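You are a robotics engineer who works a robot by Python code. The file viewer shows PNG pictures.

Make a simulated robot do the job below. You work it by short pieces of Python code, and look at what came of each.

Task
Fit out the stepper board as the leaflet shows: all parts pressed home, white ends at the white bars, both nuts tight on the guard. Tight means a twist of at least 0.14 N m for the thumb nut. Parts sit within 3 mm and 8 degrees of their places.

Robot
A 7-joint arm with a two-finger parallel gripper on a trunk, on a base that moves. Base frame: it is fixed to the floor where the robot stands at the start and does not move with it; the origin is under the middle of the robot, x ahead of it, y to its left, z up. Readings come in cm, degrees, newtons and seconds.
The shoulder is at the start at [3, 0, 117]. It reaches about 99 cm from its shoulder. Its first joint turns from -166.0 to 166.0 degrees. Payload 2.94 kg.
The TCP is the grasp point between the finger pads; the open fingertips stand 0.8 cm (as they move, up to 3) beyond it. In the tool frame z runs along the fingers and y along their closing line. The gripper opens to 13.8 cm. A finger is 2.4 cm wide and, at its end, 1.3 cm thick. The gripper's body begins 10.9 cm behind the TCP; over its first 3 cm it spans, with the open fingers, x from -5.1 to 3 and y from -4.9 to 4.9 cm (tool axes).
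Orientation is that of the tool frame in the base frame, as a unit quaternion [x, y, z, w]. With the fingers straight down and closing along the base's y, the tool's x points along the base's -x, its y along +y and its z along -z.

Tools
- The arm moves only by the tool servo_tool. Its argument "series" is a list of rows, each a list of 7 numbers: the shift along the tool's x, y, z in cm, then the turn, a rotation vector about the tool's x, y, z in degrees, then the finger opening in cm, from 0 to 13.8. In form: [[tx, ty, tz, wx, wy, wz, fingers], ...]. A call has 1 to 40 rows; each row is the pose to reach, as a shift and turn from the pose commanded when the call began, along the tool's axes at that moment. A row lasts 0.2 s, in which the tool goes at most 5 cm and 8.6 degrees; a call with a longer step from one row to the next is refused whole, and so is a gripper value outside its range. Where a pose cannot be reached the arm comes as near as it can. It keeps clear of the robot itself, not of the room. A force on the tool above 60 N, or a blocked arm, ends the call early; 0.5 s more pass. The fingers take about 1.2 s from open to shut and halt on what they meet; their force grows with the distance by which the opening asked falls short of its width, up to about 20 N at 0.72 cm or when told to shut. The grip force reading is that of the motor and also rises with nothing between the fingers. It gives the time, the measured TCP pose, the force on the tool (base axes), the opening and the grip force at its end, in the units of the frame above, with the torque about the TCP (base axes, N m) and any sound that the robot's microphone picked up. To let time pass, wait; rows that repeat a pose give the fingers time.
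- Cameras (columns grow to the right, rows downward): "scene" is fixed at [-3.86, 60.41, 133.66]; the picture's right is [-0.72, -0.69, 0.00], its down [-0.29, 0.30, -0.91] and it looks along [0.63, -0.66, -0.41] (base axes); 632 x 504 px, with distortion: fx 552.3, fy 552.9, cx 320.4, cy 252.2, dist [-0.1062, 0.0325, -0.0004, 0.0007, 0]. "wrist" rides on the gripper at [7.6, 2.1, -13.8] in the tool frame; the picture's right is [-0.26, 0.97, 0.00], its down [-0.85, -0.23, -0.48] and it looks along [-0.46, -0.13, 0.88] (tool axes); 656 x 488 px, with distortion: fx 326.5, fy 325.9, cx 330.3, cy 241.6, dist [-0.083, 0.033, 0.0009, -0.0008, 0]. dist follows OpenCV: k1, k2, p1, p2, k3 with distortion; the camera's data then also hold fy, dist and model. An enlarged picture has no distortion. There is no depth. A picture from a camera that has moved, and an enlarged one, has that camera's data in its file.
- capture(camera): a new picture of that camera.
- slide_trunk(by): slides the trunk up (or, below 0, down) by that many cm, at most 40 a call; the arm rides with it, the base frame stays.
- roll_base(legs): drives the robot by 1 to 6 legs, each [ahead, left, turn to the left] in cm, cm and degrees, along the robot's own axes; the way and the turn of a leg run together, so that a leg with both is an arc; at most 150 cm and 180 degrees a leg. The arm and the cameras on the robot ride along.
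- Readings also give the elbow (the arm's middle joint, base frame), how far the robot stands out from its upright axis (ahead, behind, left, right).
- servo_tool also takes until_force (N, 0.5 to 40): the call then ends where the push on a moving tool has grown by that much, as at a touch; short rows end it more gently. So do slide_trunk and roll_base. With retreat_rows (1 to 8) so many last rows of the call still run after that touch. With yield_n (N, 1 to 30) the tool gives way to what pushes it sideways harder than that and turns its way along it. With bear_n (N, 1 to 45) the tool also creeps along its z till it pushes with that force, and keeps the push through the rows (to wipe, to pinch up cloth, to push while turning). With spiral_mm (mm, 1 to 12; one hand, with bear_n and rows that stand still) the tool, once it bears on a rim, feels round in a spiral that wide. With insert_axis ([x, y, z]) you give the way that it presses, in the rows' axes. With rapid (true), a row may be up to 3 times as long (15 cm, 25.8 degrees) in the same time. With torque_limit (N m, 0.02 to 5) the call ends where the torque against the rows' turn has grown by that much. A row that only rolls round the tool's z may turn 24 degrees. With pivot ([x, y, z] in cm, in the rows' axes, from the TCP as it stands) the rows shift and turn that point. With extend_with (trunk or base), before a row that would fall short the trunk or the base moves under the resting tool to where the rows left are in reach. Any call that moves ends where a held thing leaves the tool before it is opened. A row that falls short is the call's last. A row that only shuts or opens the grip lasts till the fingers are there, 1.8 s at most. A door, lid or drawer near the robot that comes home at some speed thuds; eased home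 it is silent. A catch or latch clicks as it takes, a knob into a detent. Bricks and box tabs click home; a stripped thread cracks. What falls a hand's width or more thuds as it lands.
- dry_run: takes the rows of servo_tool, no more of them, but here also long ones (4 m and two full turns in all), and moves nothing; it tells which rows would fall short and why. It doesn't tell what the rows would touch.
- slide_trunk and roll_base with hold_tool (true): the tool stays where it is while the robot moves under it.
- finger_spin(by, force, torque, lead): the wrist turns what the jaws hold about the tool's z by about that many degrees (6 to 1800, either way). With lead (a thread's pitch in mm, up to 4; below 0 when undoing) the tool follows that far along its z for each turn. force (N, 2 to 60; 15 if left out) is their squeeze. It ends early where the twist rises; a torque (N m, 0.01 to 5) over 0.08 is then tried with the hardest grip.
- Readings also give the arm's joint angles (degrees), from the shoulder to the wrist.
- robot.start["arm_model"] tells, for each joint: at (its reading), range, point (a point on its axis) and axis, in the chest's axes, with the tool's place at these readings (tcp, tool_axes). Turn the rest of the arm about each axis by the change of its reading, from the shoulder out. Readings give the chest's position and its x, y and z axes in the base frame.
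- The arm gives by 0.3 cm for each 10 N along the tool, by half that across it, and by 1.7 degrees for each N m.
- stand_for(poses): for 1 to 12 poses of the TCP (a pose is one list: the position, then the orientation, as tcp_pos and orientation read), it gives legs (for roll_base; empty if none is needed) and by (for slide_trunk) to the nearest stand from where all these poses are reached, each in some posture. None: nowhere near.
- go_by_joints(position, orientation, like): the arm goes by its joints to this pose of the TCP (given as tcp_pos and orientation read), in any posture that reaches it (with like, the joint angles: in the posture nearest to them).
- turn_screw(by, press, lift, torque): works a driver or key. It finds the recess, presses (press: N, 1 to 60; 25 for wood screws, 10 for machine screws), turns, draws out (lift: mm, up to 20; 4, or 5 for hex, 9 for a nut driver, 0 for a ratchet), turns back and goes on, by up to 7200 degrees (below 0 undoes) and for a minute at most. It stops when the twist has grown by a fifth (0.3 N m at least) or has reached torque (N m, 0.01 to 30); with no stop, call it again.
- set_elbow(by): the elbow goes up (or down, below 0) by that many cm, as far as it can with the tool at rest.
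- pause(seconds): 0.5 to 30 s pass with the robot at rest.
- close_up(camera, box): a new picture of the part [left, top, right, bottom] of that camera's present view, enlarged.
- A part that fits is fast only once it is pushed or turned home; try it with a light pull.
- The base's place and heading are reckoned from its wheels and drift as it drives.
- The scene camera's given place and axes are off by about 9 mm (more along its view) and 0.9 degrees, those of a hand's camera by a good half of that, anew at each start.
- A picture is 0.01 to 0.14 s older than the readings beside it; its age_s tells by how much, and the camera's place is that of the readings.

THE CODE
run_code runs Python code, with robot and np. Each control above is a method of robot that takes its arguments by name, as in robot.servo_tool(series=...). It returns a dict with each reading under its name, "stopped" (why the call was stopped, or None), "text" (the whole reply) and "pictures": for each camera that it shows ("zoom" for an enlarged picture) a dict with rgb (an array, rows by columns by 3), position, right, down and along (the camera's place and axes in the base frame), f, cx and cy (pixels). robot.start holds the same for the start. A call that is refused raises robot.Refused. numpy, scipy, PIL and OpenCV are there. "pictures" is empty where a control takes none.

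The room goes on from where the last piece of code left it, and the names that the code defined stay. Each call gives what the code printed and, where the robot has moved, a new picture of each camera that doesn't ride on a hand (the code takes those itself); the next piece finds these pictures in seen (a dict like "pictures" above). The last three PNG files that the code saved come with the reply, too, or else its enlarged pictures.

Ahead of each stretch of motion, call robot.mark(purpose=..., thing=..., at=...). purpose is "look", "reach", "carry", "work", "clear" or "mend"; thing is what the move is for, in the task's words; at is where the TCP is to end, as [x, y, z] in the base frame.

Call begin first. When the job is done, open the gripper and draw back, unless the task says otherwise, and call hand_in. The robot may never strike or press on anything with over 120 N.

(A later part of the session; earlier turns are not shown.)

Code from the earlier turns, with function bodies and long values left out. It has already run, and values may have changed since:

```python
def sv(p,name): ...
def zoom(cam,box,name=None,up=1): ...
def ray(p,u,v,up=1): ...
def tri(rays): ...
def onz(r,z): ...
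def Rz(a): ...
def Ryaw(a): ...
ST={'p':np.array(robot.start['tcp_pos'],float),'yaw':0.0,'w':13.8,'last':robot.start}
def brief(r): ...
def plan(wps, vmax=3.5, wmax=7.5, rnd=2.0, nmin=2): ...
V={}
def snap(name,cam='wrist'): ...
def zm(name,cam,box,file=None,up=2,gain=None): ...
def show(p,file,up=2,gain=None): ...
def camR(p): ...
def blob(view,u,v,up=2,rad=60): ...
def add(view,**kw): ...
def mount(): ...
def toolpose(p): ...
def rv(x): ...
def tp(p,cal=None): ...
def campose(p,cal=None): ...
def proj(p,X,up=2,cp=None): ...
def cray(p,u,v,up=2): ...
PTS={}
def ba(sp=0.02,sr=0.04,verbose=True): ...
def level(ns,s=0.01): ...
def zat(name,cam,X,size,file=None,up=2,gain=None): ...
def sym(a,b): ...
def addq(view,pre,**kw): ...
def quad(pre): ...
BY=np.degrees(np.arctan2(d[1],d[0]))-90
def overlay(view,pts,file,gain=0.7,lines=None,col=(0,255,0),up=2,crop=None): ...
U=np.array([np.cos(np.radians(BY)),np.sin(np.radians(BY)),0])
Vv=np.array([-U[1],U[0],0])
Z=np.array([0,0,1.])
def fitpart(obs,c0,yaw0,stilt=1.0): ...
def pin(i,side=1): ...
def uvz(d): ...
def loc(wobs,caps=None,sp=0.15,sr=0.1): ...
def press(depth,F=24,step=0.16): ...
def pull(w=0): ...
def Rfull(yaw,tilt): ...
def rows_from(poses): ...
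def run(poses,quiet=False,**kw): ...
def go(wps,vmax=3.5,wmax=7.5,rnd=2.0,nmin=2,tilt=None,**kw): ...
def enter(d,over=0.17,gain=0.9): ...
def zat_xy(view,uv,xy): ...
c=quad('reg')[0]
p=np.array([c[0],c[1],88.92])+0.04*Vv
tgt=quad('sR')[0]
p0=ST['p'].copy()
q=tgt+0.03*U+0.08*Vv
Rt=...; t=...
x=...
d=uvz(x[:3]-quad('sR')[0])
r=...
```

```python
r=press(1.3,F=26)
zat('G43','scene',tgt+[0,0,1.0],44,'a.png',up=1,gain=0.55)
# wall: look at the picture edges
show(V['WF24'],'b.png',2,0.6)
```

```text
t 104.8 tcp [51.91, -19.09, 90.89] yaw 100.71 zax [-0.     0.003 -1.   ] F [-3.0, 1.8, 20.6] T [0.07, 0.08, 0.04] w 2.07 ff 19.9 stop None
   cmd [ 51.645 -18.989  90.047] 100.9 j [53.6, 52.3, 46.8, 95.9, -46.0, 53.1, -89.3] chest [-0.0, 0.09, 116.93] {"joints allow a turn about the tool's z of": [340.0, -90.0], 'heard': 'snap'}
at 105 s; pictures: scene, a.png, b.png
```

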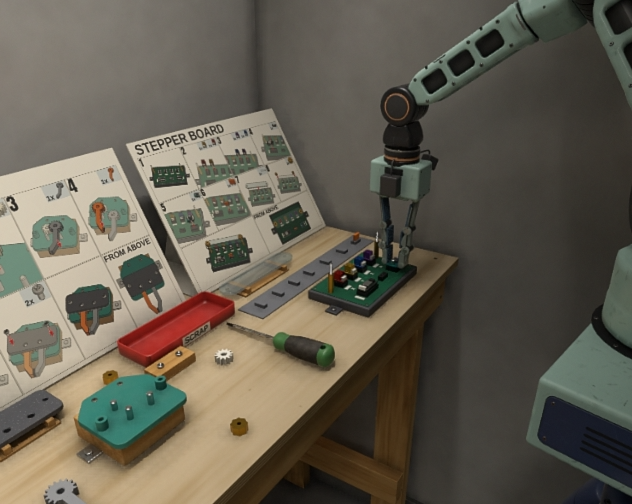

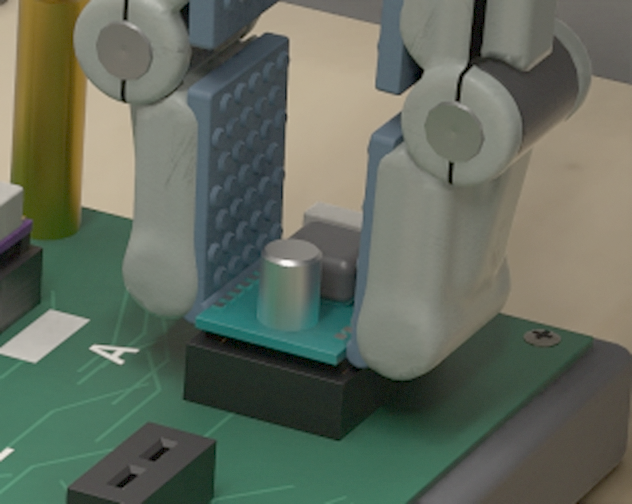

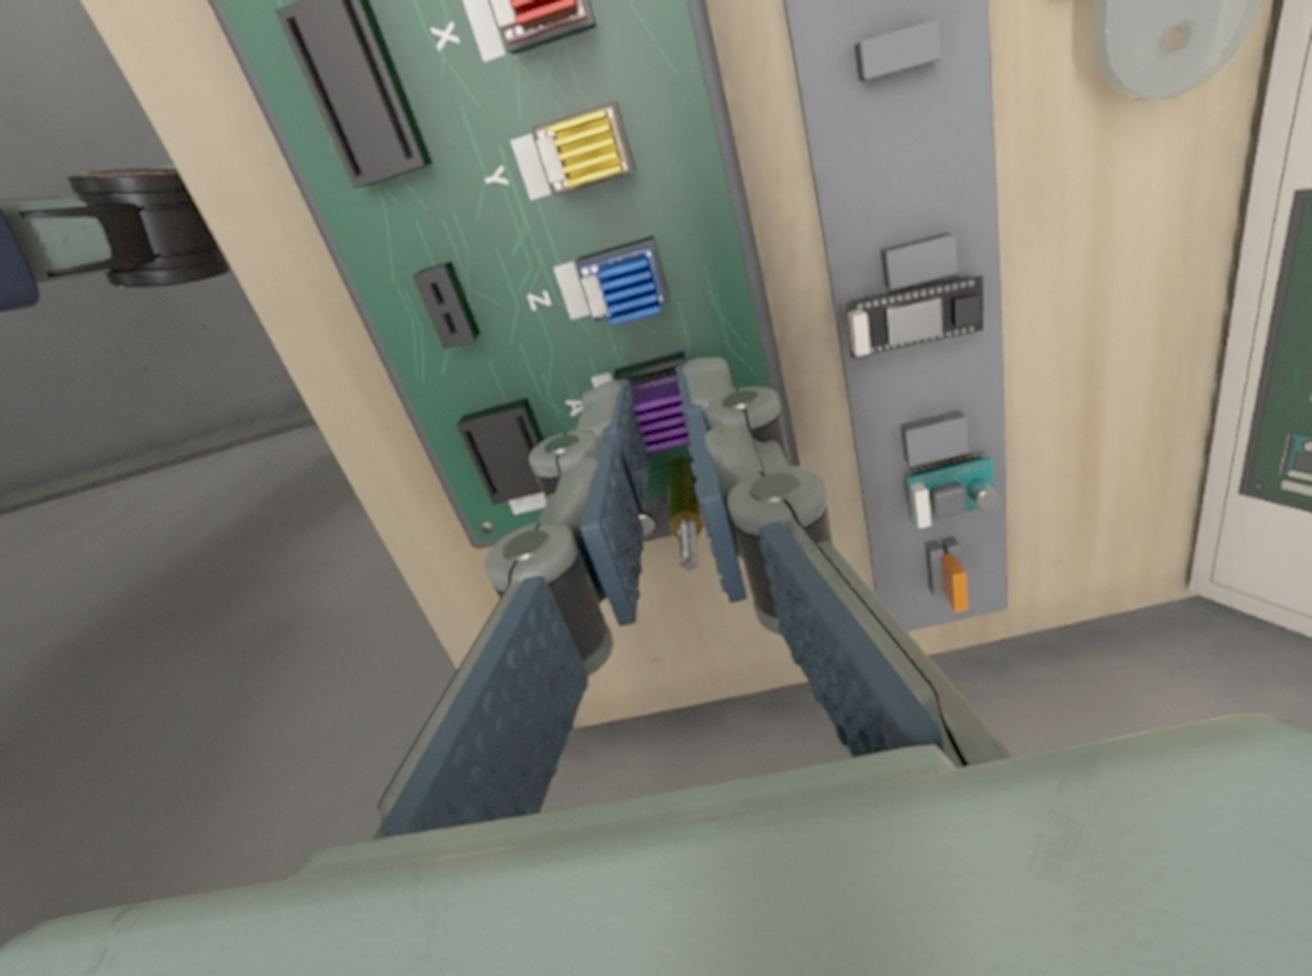

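```python
for v,uvs in [('WF1',[(0,106),(520,305)]),('WF24',[(0,515),(316,425)]),('WF5',[(0,546),(337,452)]),('WF0',[(506,0),(660,300)])]:
    for uv in uvs:
        print(v,[round(float(onz(cray(v,*uv),z)@Vv),2) for z in (0,8)])
print('bench end',onz(cray('WF24',945,651),84.8)@Vv,onz(cray('WF24',600,722),84.8)@Vv,'fuse',quad('fus')[0]@Vv,'sR',quad('sR')[0]@Vv)
c=quad('fus')[0]
print(robot.dry_run(series=rows_from([((51.6,-19,97),90,2),((60,-22,97),0,2),((c[0],c[1],97),-78.6,2),((c[0],c[1],89),-78.6,2)]))['text'])
zm('ARM1','scene',[340,60,470,210],'a.png',up=2,gain=0.6)
```

```text
WF1 [-48.38, -46.04]
WF1 [-48.57, -46.21]
WF24 [-48.57, -46.47]
WF24 [-48.82, -46.71]
WF5 [-48.64, -46.03]
WF5 [-47.97, -45.41]
WF0 [-47.24, -46.44]
WF0 [-46.36, -45.61]
bench end -44.10984618673993 -44.103312428096366 fuse -38.704509193434035 sR -28.428483368006624
every row is in reach
at 105 s; pictures: scene, a.png
```

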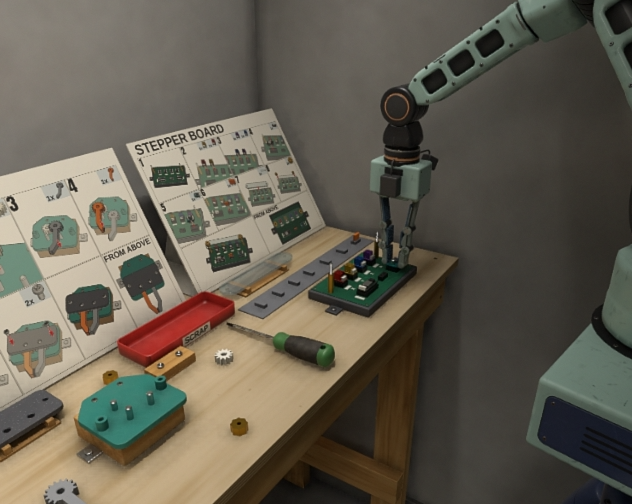

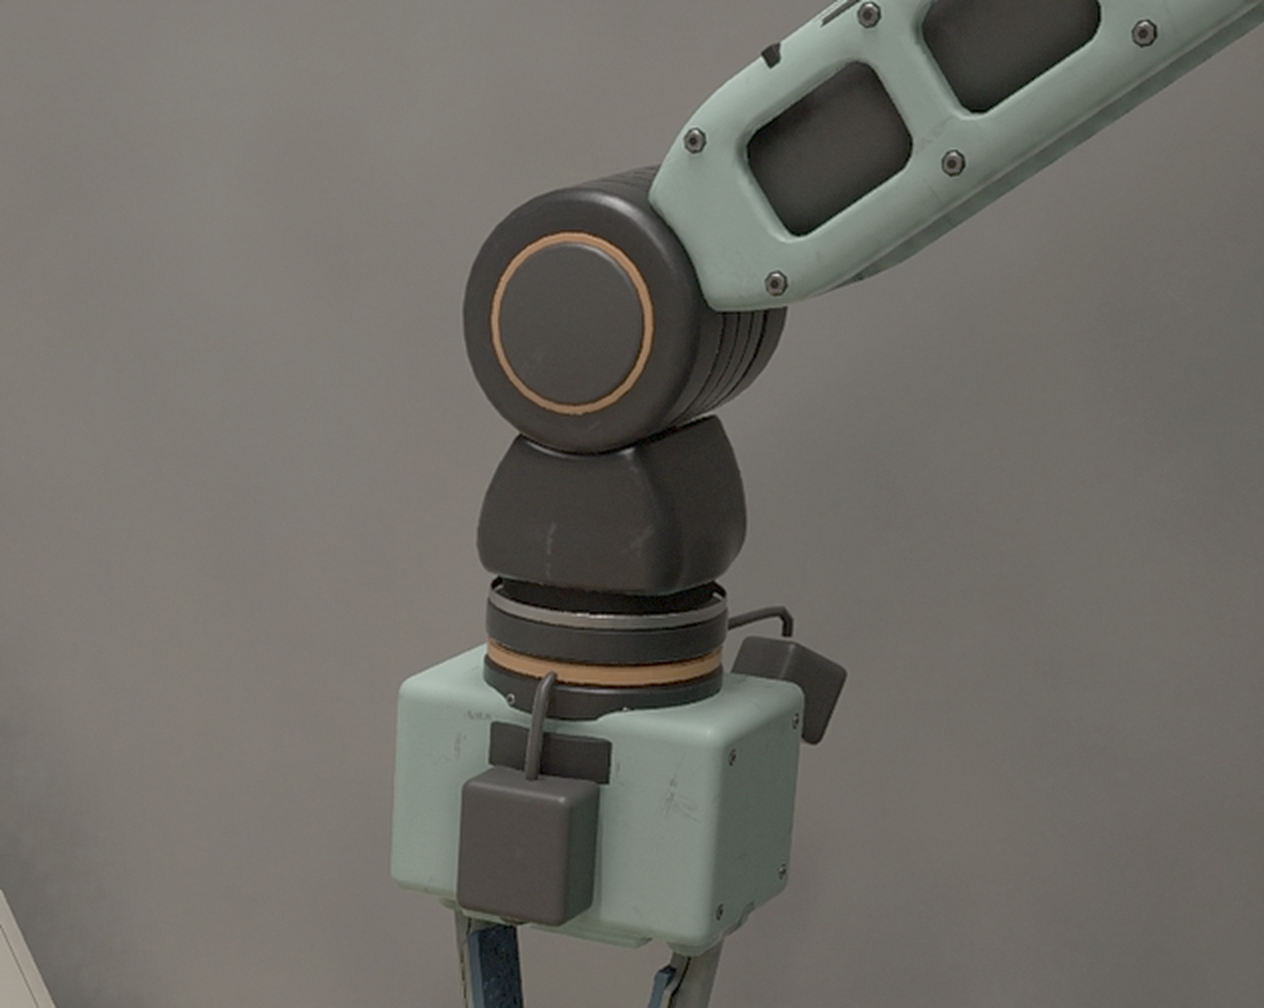

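```python
p=ST['p'].copy()
r=run([(p+0.55*Z,100.9,0)]+[(p+0.97*Z,100.9,0)]*3)
assert r['mean force'][2]>-4.5
p=ST['p'].copy()
robot.mark(purpose='clear',thing='regulator module',at=[p[0],p[1],94])
r=run([(p+0.02*Z,100.9,2.85)],quiet=True)
c=quad('fus')[0]
robot.mark(purpose='reach',thing='fuse',at=[c[0],c[1],89.1])
q=c+[-0.03,0.1,0]
r=go([((p[0],p[1],93.2),100.9,2.85),((p[0],p[1],96.7),85,2.85),((q[0],q[1],96.7),-70,1.6),((q[0],q[1],90.7),-78.6,1.6)],vmax=3,wmax=8.4,rnd=1.6)
snap('WF44'); print(toolpose(V['WF44'])[0],r['elbow'])
zat('G44','scene',c+[0,0,1.8],56,'a.png',gain=0.6)
zat('W44a','wrist',c+[0,0,0.3],160,'b.png',gain=0.6)
zat('G44c','scene',quad('sF')[0]+[1,0,0.5],80,'c.png',up=1,gain=0.55)
```

```text
t 105.7 tcp [51.91, -19.1, 90.89] yaw 100.87 zax [-0.003  0.005 -1.   ] F [0.3, 3.2, -4.6] T [0.06, -0.04, 0.02] w 2.07 ff 20.0 stop None
   cmd [ 51.645 -18.989  91.017] 100.9 j [53.8, 51.9, 46.9, 96.2, -45.7, 53.1, -89.5] chest [-0.06, -0.09, 116.87] {'mean force': [0.78, 2.27, -2.92], "joints allow a turn about the tool's z of": [340.0, -90.0]}
t 112.3 tcp [67.97, -26.17, 90.58] yaw -78.23 zax [-0.     0.003 -1.   ] F [0.2, -0.5, -0.7] T [-0.02, -0.01, 0.05] w 1.6 ff 0.2 stop None
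   cmd [ 67.794 -26.26   90.7  ] -78.6 j [25.2, 74.2, 12.2, 31.4, -12.2, 75.3, 59.7] chest [0.08, 0.05, 116.88] {"joints allow a turn about the tool's z of": [120.0, -240.0]}
[ 67.841 -26.46   90.54 ] [35.48, -14.75, 123.53]
at 112 s; pictures: scene, a.png, b.png, c.png
```

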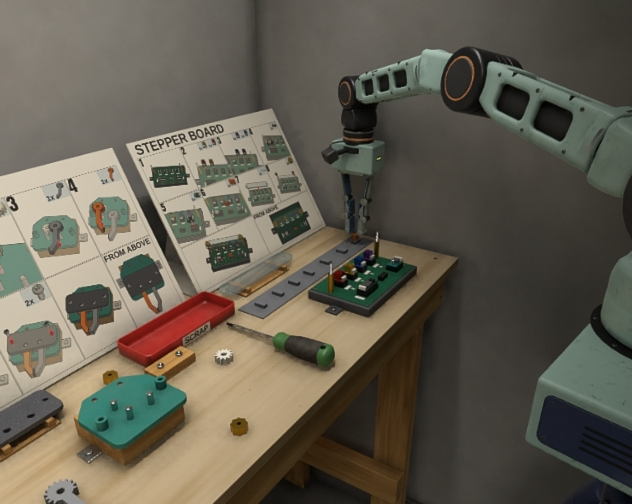

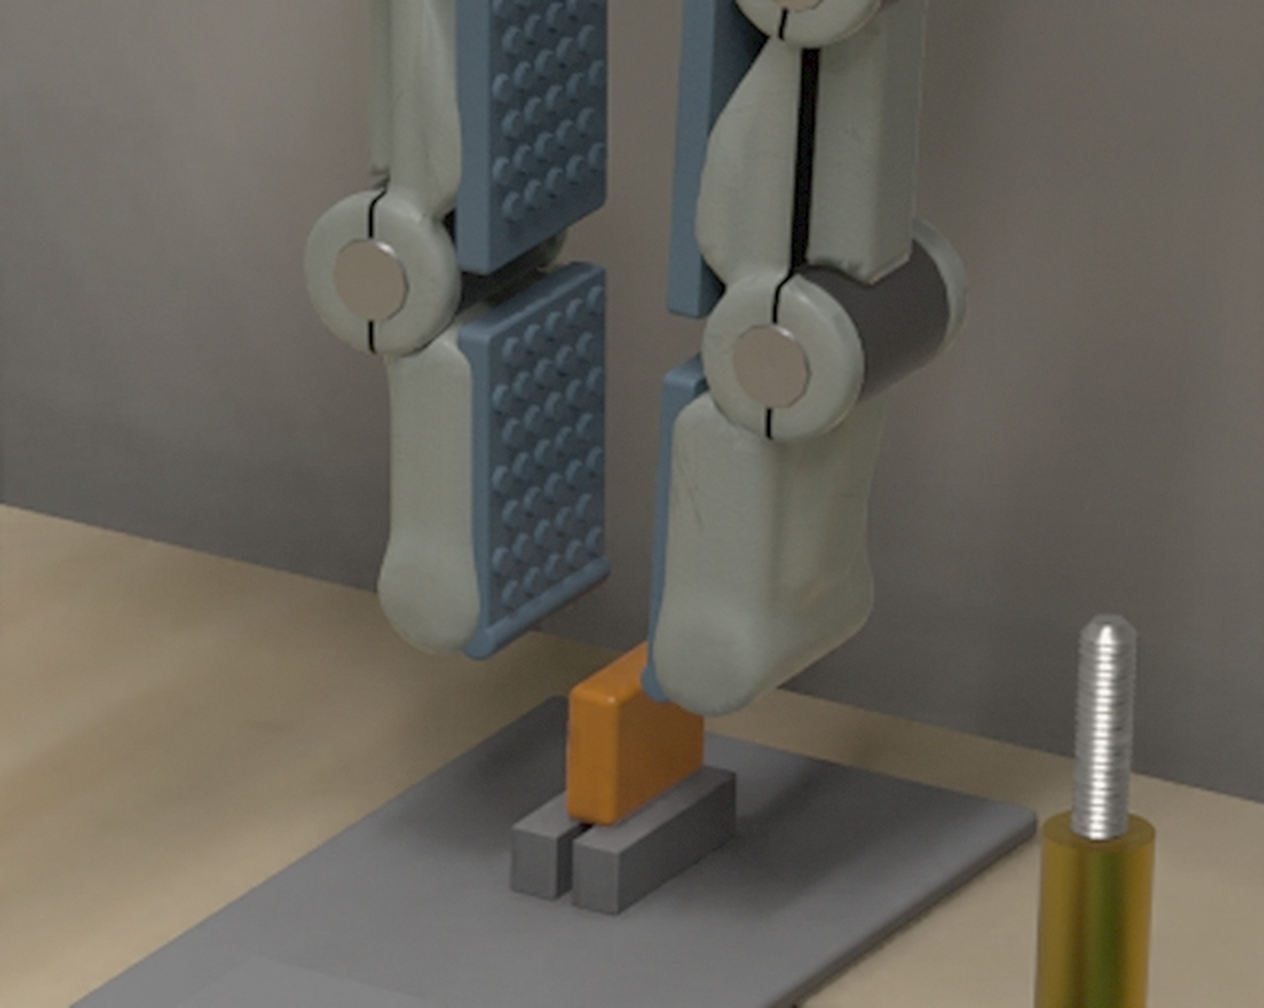

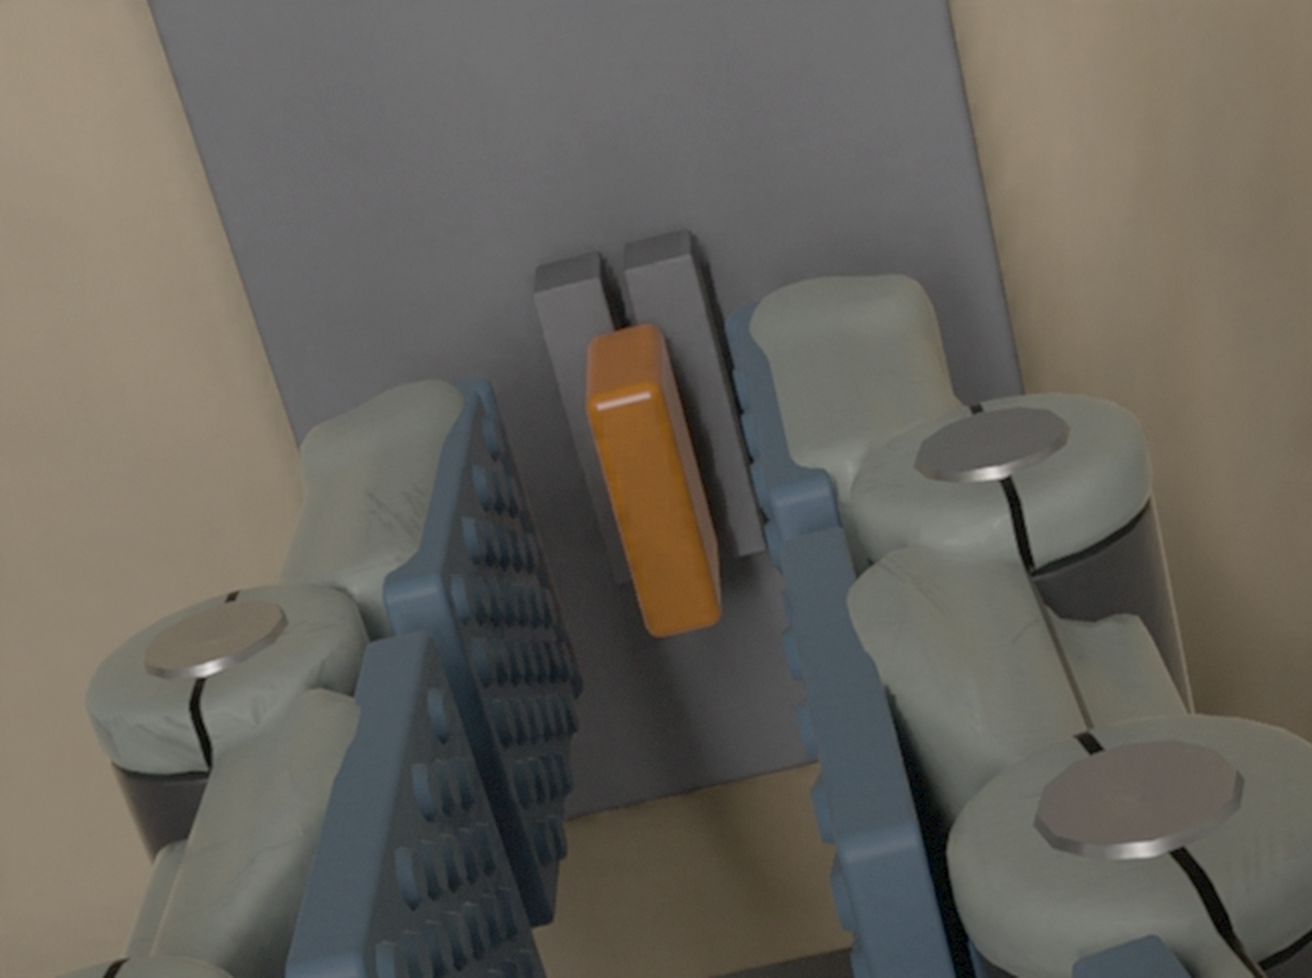

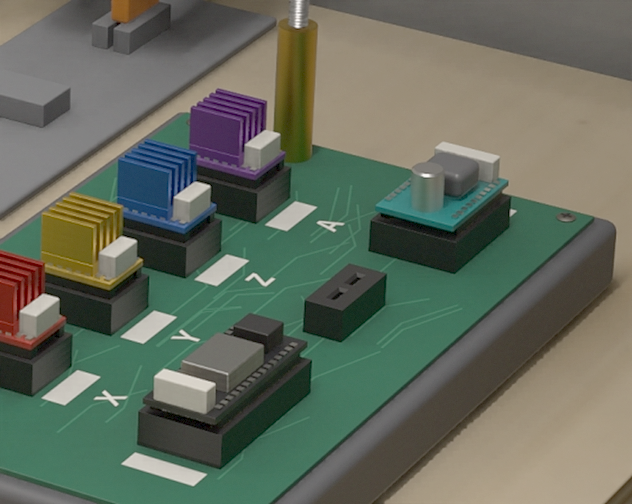

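```python
zat('G44r','scene',quad('sR')[0]+[0,0,0.3],36,'c.png',up=2,gain=0.5)
cR=quad('sR')[0]; cC=quad('sC')[0]
print('reg',zat_xy('G44c',(376*2,208*2),cR+1.03*U+1.545*Vv),zat_xy('G44c',(452*2,225*2),cR-1.03*U+1.545*Vv),zat_xy('G44c',(508.5*2,180*2),cR-1.03*U-1.545*Vv))
t,Rt=loc([('W44a','fus_fl',587,405),('W44a','fus_bl',660,386),('W44a','fus_br',722,622),('W44a','fus_fr',652,639)],[('W44a',1,993,440),('W44a',-1,216,637),('G44',1,369,279),('G44',-1,770,366)])
print(uvz(c-t)); print(tri([cray('G44',618,852),cray('W44a',534,293)]),tri([cray('G44',512,824),cray('W44a',692,251)]))
assert np.linalg.norm((c-t)[:2])<0.35
ST['p']=t.copy()
p=np.array([c[0],c[1],89.2])
r=run(plan([(p+1.0*Z,-78.9,1.6),(p,-78.9,1.6)],vmax=0.6,rnd=0.2,nmin=3)+[(p,-78.9,0.0)]*3)
snap('WF45'); print(toolpose(V['WF45'])[0]-toolpose(V['WF44'])[0]+t)
zat('G45','scene',c+[0,0,0.5],50,'a.png',up=1,gain=0.6)
zat('W45a','wrist',c,140,'b.png',up=1,gain=0.6)
```

```text
reg (np.float64(87.947), -0.031) (np.float64(88.031), 0.011) (np.float64(88.007), -0.024)
corr [-0.033  0.293  0.018  0.262 -0.311  0.195] cap y,z [ 2.181 -0.687] res [-4. -9.  1. -4.  6.  4.  4.  1.  0.  2.  0.  1. -7.  0. -6.  2.]
true tcp [ 67.808 -26.167  90.558] tip [ 67.819 -26.147  87.615] yaw -78.11 zax [ 0.004  0.007 -1.   ] cmd-true [-0.015 -0.093  0.142]
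[-0.021 -0.192 -3.411]
(array([ 66.965, -25.165,  85.819]), [0.059, 0.059]) (array([ 68.121, -24.917,  85.85 ]), [0.068, 0.068])
t 114.4 tcp [68.06, -26.4, 89.31] yaw -78.88 zax [-0.003  0.003 -1.   ] F [-0.1, 0.1, -0.1] T [0.02, 0.01, -0.01] w 0.53 ff 18.8 stop None
   cmd [ 67.824 -26.36   89.2  ] -78.9 j [25.1, 75.6, 12.0, 30.7, -12.1, 74.6, 60.0] chest [0.1, 0.04, 116.88] {'mean force': [-0.02, -0.45, 0.17], "joints allow a turn about the tool's z of": [120.0, -240.0]}
[ 67.759 -26.019  89.227]
at 114 s; pictures: scene, c.png, a.png, b.png
```

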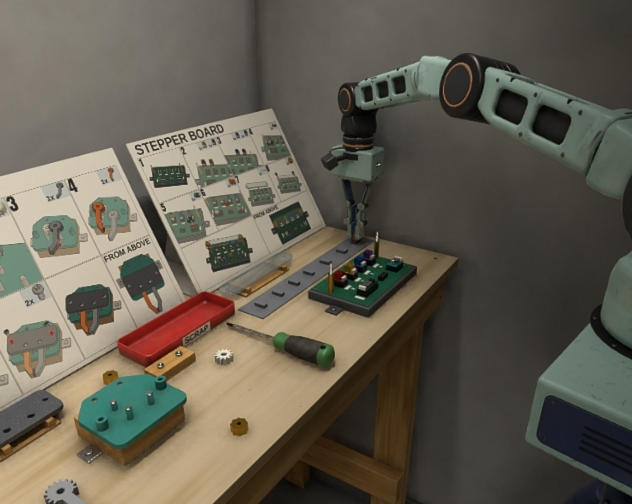

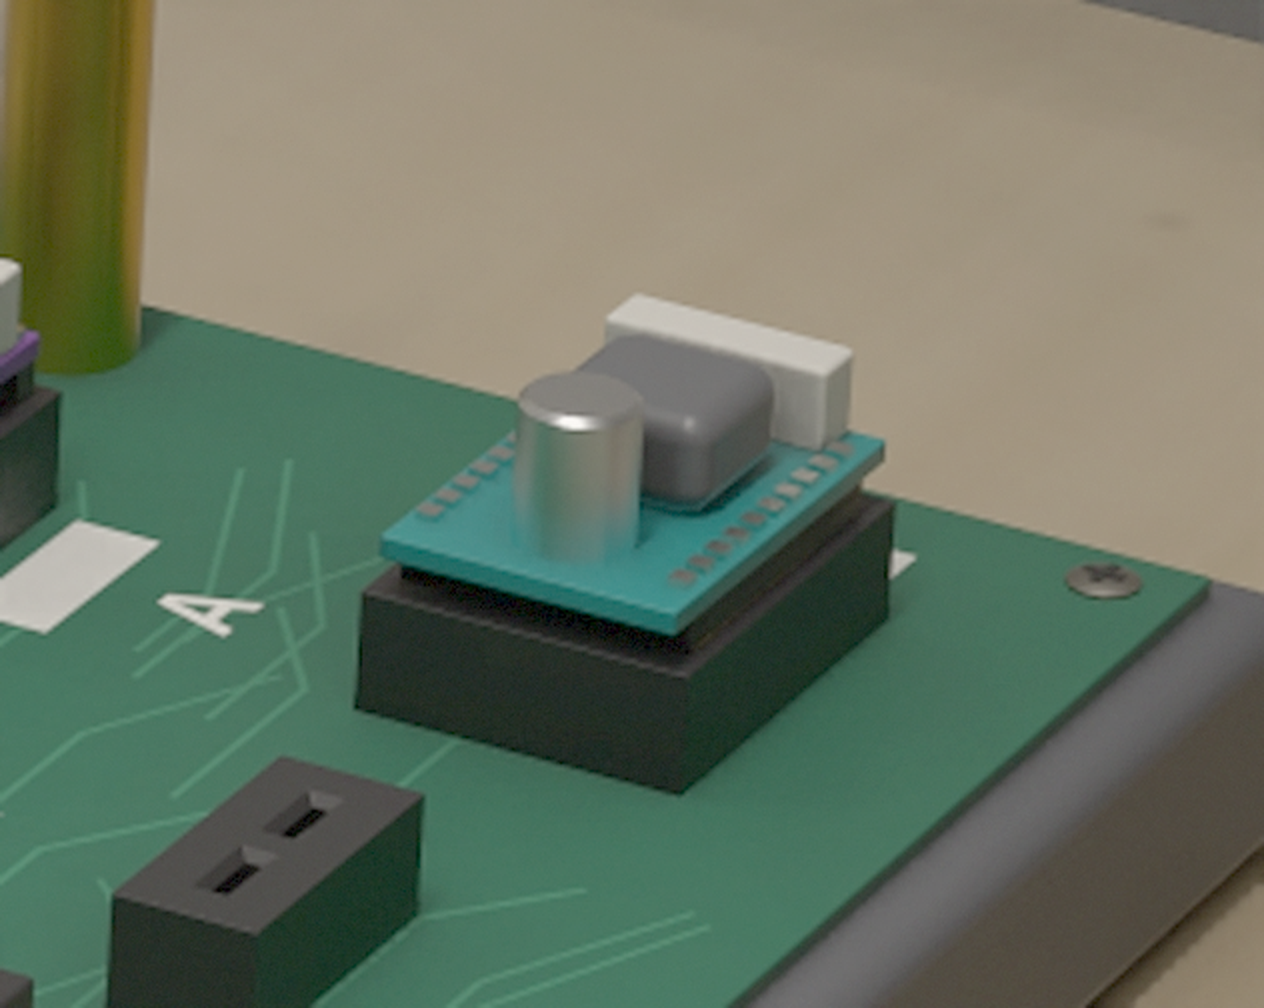

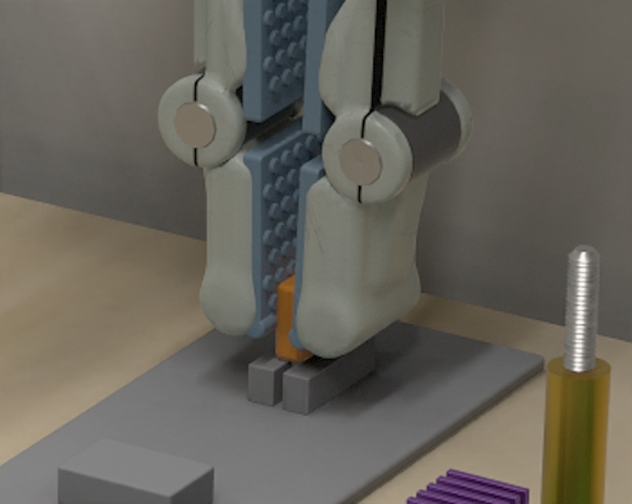

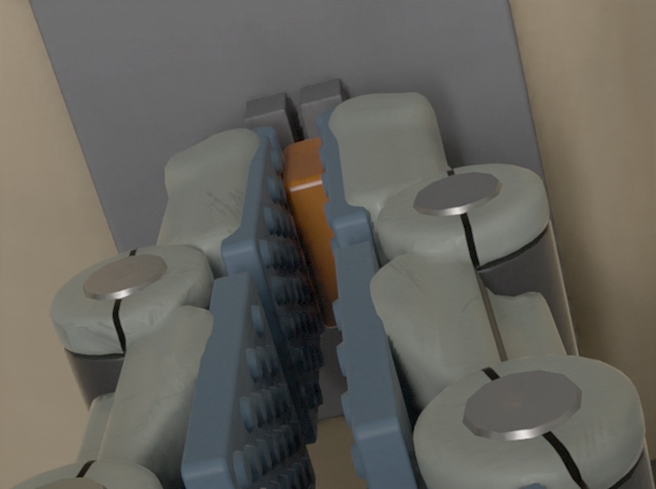

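```python
tgt=quad('sF')[0]
robot.mark(purpose='carry',thing='fuse',at=[tgt[0],tgt[1],91.0])
p0=ST['p'].copy(); q=tgt+0.0*U+0.0*Vv
r=go([((p0[0],p0[1],97.8),-78.9,0),((q[0],q[1],97.8),-79.1,0),((q[0],q[1],92.1),-79.1,0)],vmax=3,rnd=3.0)
snap('WF46'); print(toolpose(V['WF46'])[0], r['elbow'])
zat('G46','scene',tgt+[0,0,2.3],58,'a.png',gain=0.55)
zat('W46a','wrist',tgt+[1.0,0.5,0],170,'b.png',gain=0.55)
```

```text
t 117.6 tcp [50.91, -13.96, 92.29] yaw -78.88 zax [-0.     0.003 -1.   ] F [-1.1, 0.9, 0.4] T [0.01, -0.01, 0.0] w 0.53 ff 18.7 stop None
   cmd [ 50.808 -13.987  92.1  ] -79.1 j [26.9, 37.9, 14.0, 101.8, -12.8, 42.0, 72.7] chest [0.11, 0.03, 116.9] {"joints allow a turn about the tool's z of": [150.0, -280.0]}
[ 50.864 -13.984  92.256] [25.39, -10.33, 143.2]
at 118 s; pictures: scene, a.png, b.png
```

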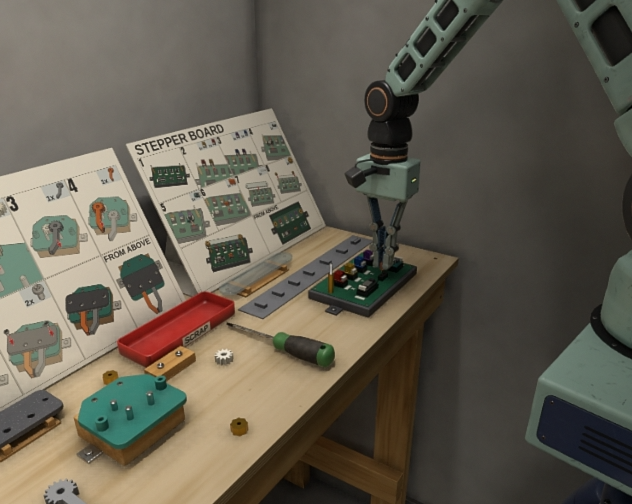

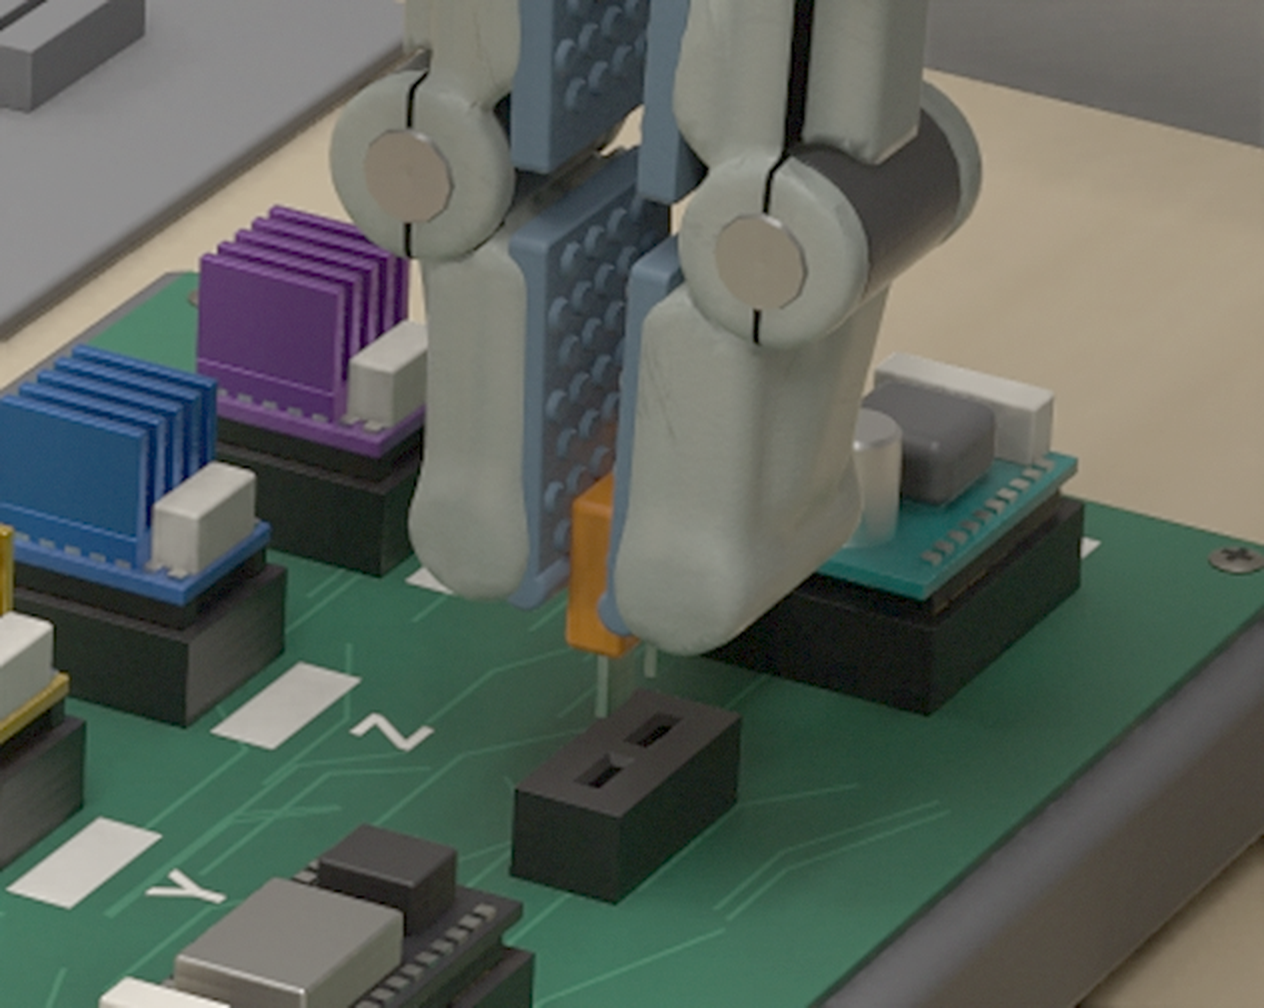

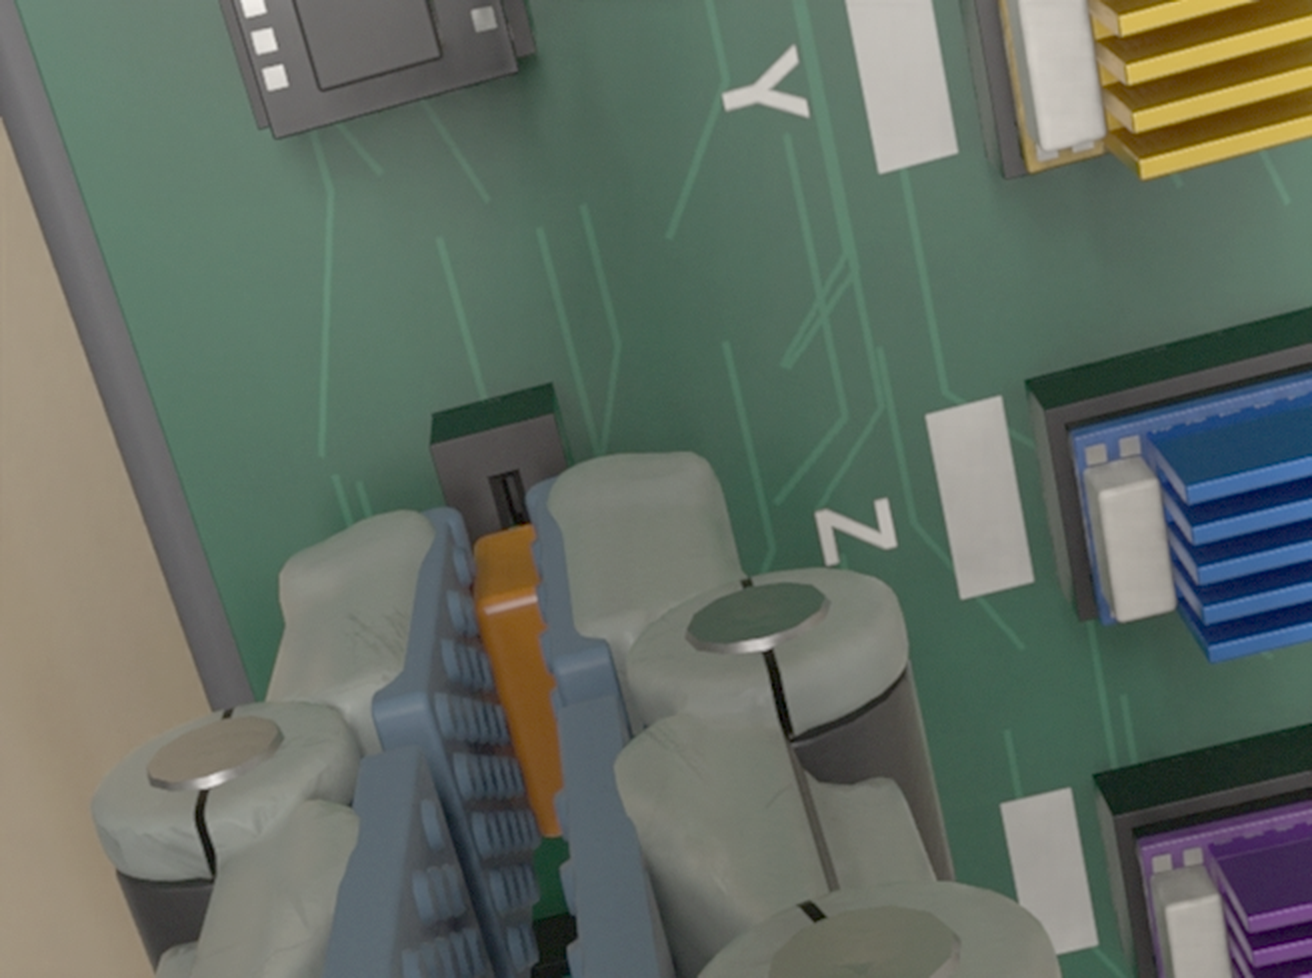

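```python
t,Rt=loc([('W46a','sF_fl',429,447),('W46a','sF_bl',553,414),('W46a','barZ',979,497),('W46a','sZ_fl',1043,411),('W46a','sA_fl',1112,816),('W46a','sC_fr',258,130),('W46a','sC_br',536,53)],[('W46a',1,758,613),('W46a',-1,215,749),('G46',1,407,176),('G46',-1,759,262)])
for uv in [(1052,325),(1087,315),(1103,422),(1069,432),(1075,472),(1109,462),(1124,565),(1090,574)]: print(uvz(onz(cray('W13d',*uv),87.607)-tgt))
def onplane(r_,P,n):
    o,d_=r_; return o+d_*((P-o)@n)/(d_@n)
for uv in [(602,717),(650,677),(590,649)]: print('blade',uvz(onplane(cray('G46',*uv),t,Rt[:,1])-tgt))
print(uvz(tri([cray('G46',590,649),cray('W46a',507,531)])[0]-tgt))
```

```text
corr [ 0.009 -0.008  0.002  0.032 -0.147 -0.034] cap y,z [ 1.617 -0.778] res [ 0. -2. -1. -1.  1.  4.  2. -2. -0. -0.  0. -2. -1.  2.  1. -0.  1.  0.
 -2. -1. -1.  0.]
true tcp [ 50.873 -13.993  92.258] tip [ 50.875 -13.987  89.406] yaw -78.89 zax [ 0.001  0.002 -1.   ] cmd-true [-0.065  0.006 -0.158]
[ 0.119 -0.796  0.   ]
[-0.125 -0.79   0.   ]
[-0.128 -0.129  0.   ]
[ 0.113 -0.133  0.   ]
[0.113 0.121 0.   ]
[-0.13   0.124  0.   ]
[-0.131  0.792  0.   ]
[0.115 0.784 0.   ]
blade [0.065 0.416 0.477]
blade [ 0.069 -0.484  0.481]
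blade [0.063 0.721 1.241]
[0.035 0.76  1.267]
at 118 s; pictures: none, as the robot has not moved
```

```python
robot.mark(purpose='work',thing='fuse',at=[tgt[0],tgt[1],91.0])
r=enter(np.array([0.05,-0.26,0.5]),over=0.2)
snap('WF47'); print(uvz(toolpose(V['WF47'])[0]-toolpose(V['WF46'])[0]))
zat('G47','scene',tgt+[0,0,2.3],58,'a.png',gain=0.55)
```

```text
t 119.7 tcp [50.92, -13.84, 91.64] yaw -78.97 zax [-0.003 -0.    -1.   ] F [-1.1, 0.5, 3.7] T [-0.01, 0.06, 0.0] w 0.53 ff 18.8 stop None
   cmd [ 50.719 -13.766  91.4  ] -79.1 j [26.4, 38.5, 13.6, 102.1, -12.9, 41.1, 73.0] chest [0.06, 0.05, 116.9] {'mean force': [-0.7, -0.04, 3.66], "joints allow a turn about the tool's z of": [150.0, -280.0]}
[-0.035  0.096 -0.673]
at 120 s; pictures: scene, a.png
```

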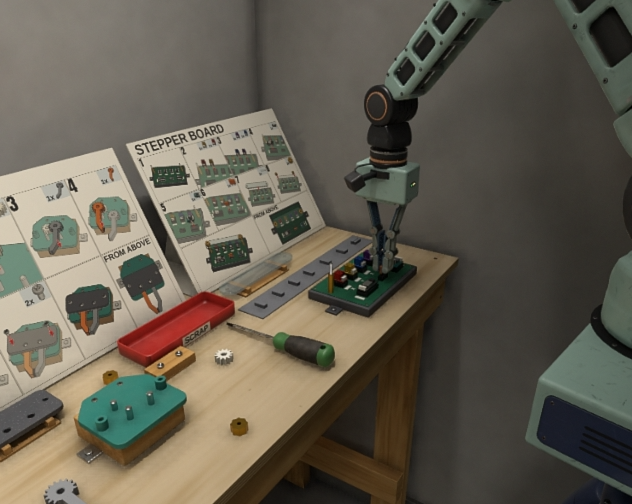

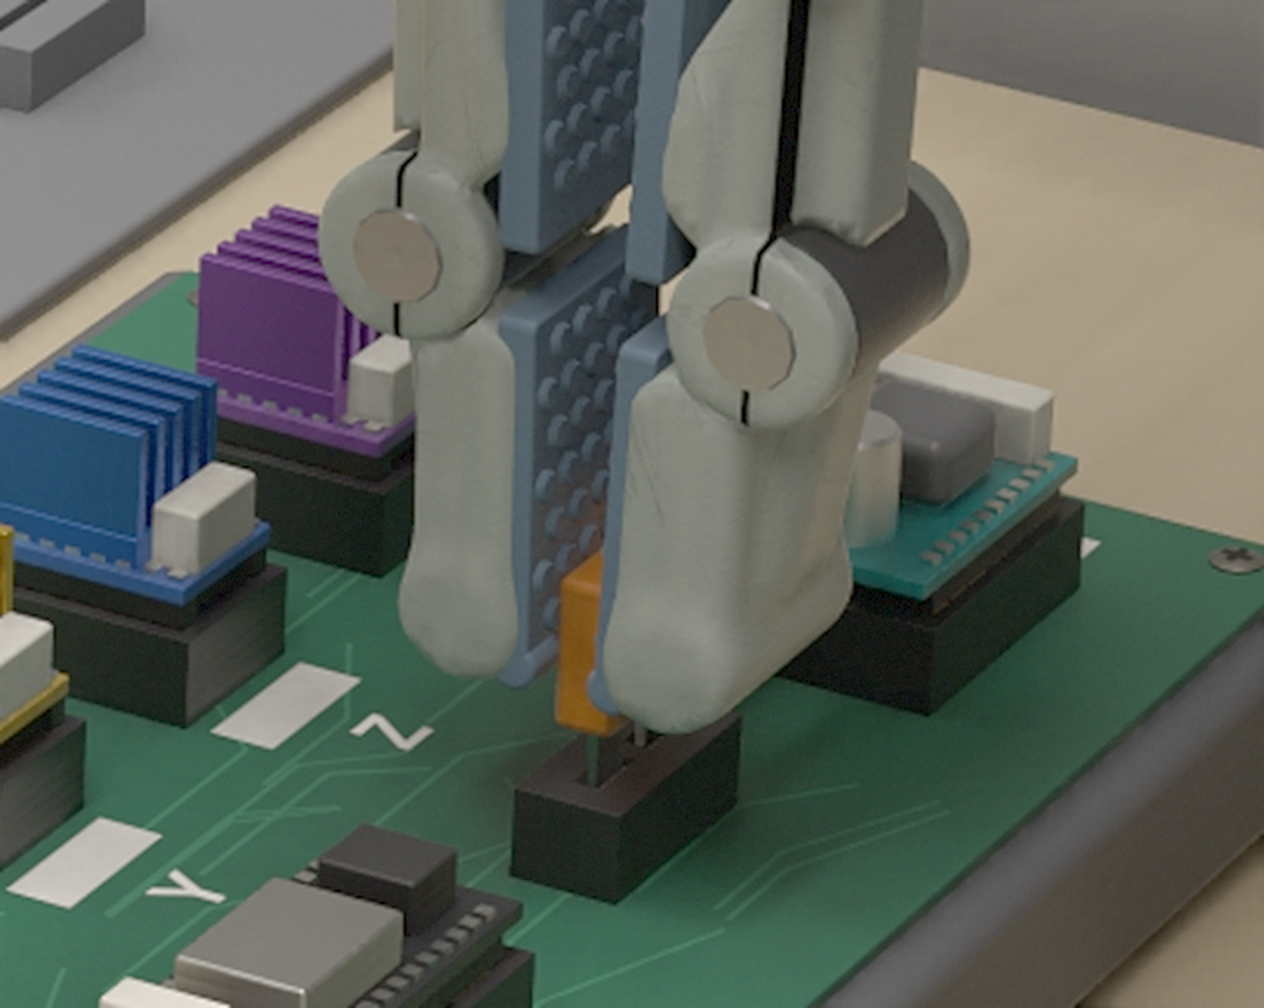

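```python
r=press(1.35,F=26)
zat('G48','scene',tgt+[0,0,1.0],44,'a.png',up=1,gain=0.55)
zm('S5','scene',[212,240,300,310],'b.png',gain=0.8)
show(V['W16b'],'c.png',2,0.8)
```

```text
t 121.9 tcp [50.94, -13.86, 91.12] yaw -78.97 zax [ 0.003 -0.003 -1.   ] F [-3.4, 0.4, 22.3] T [-0.03, 0.09, -0.03] w 0.53 ff 19.2 stop None
   cmd [ 50.719 -13.766  90.05 ] -79.1 j [26.1, 39.2, 13.1, 102.0, -13.0, 40.2, 73.1] chest [-0.2, 0.01, 116.95] {"joints allow a turn about the tool's z of": [150.0, -280.0], 'heard': 'snap'}
at 122 s; pictures: scene, a.png, b.png, c.png
```

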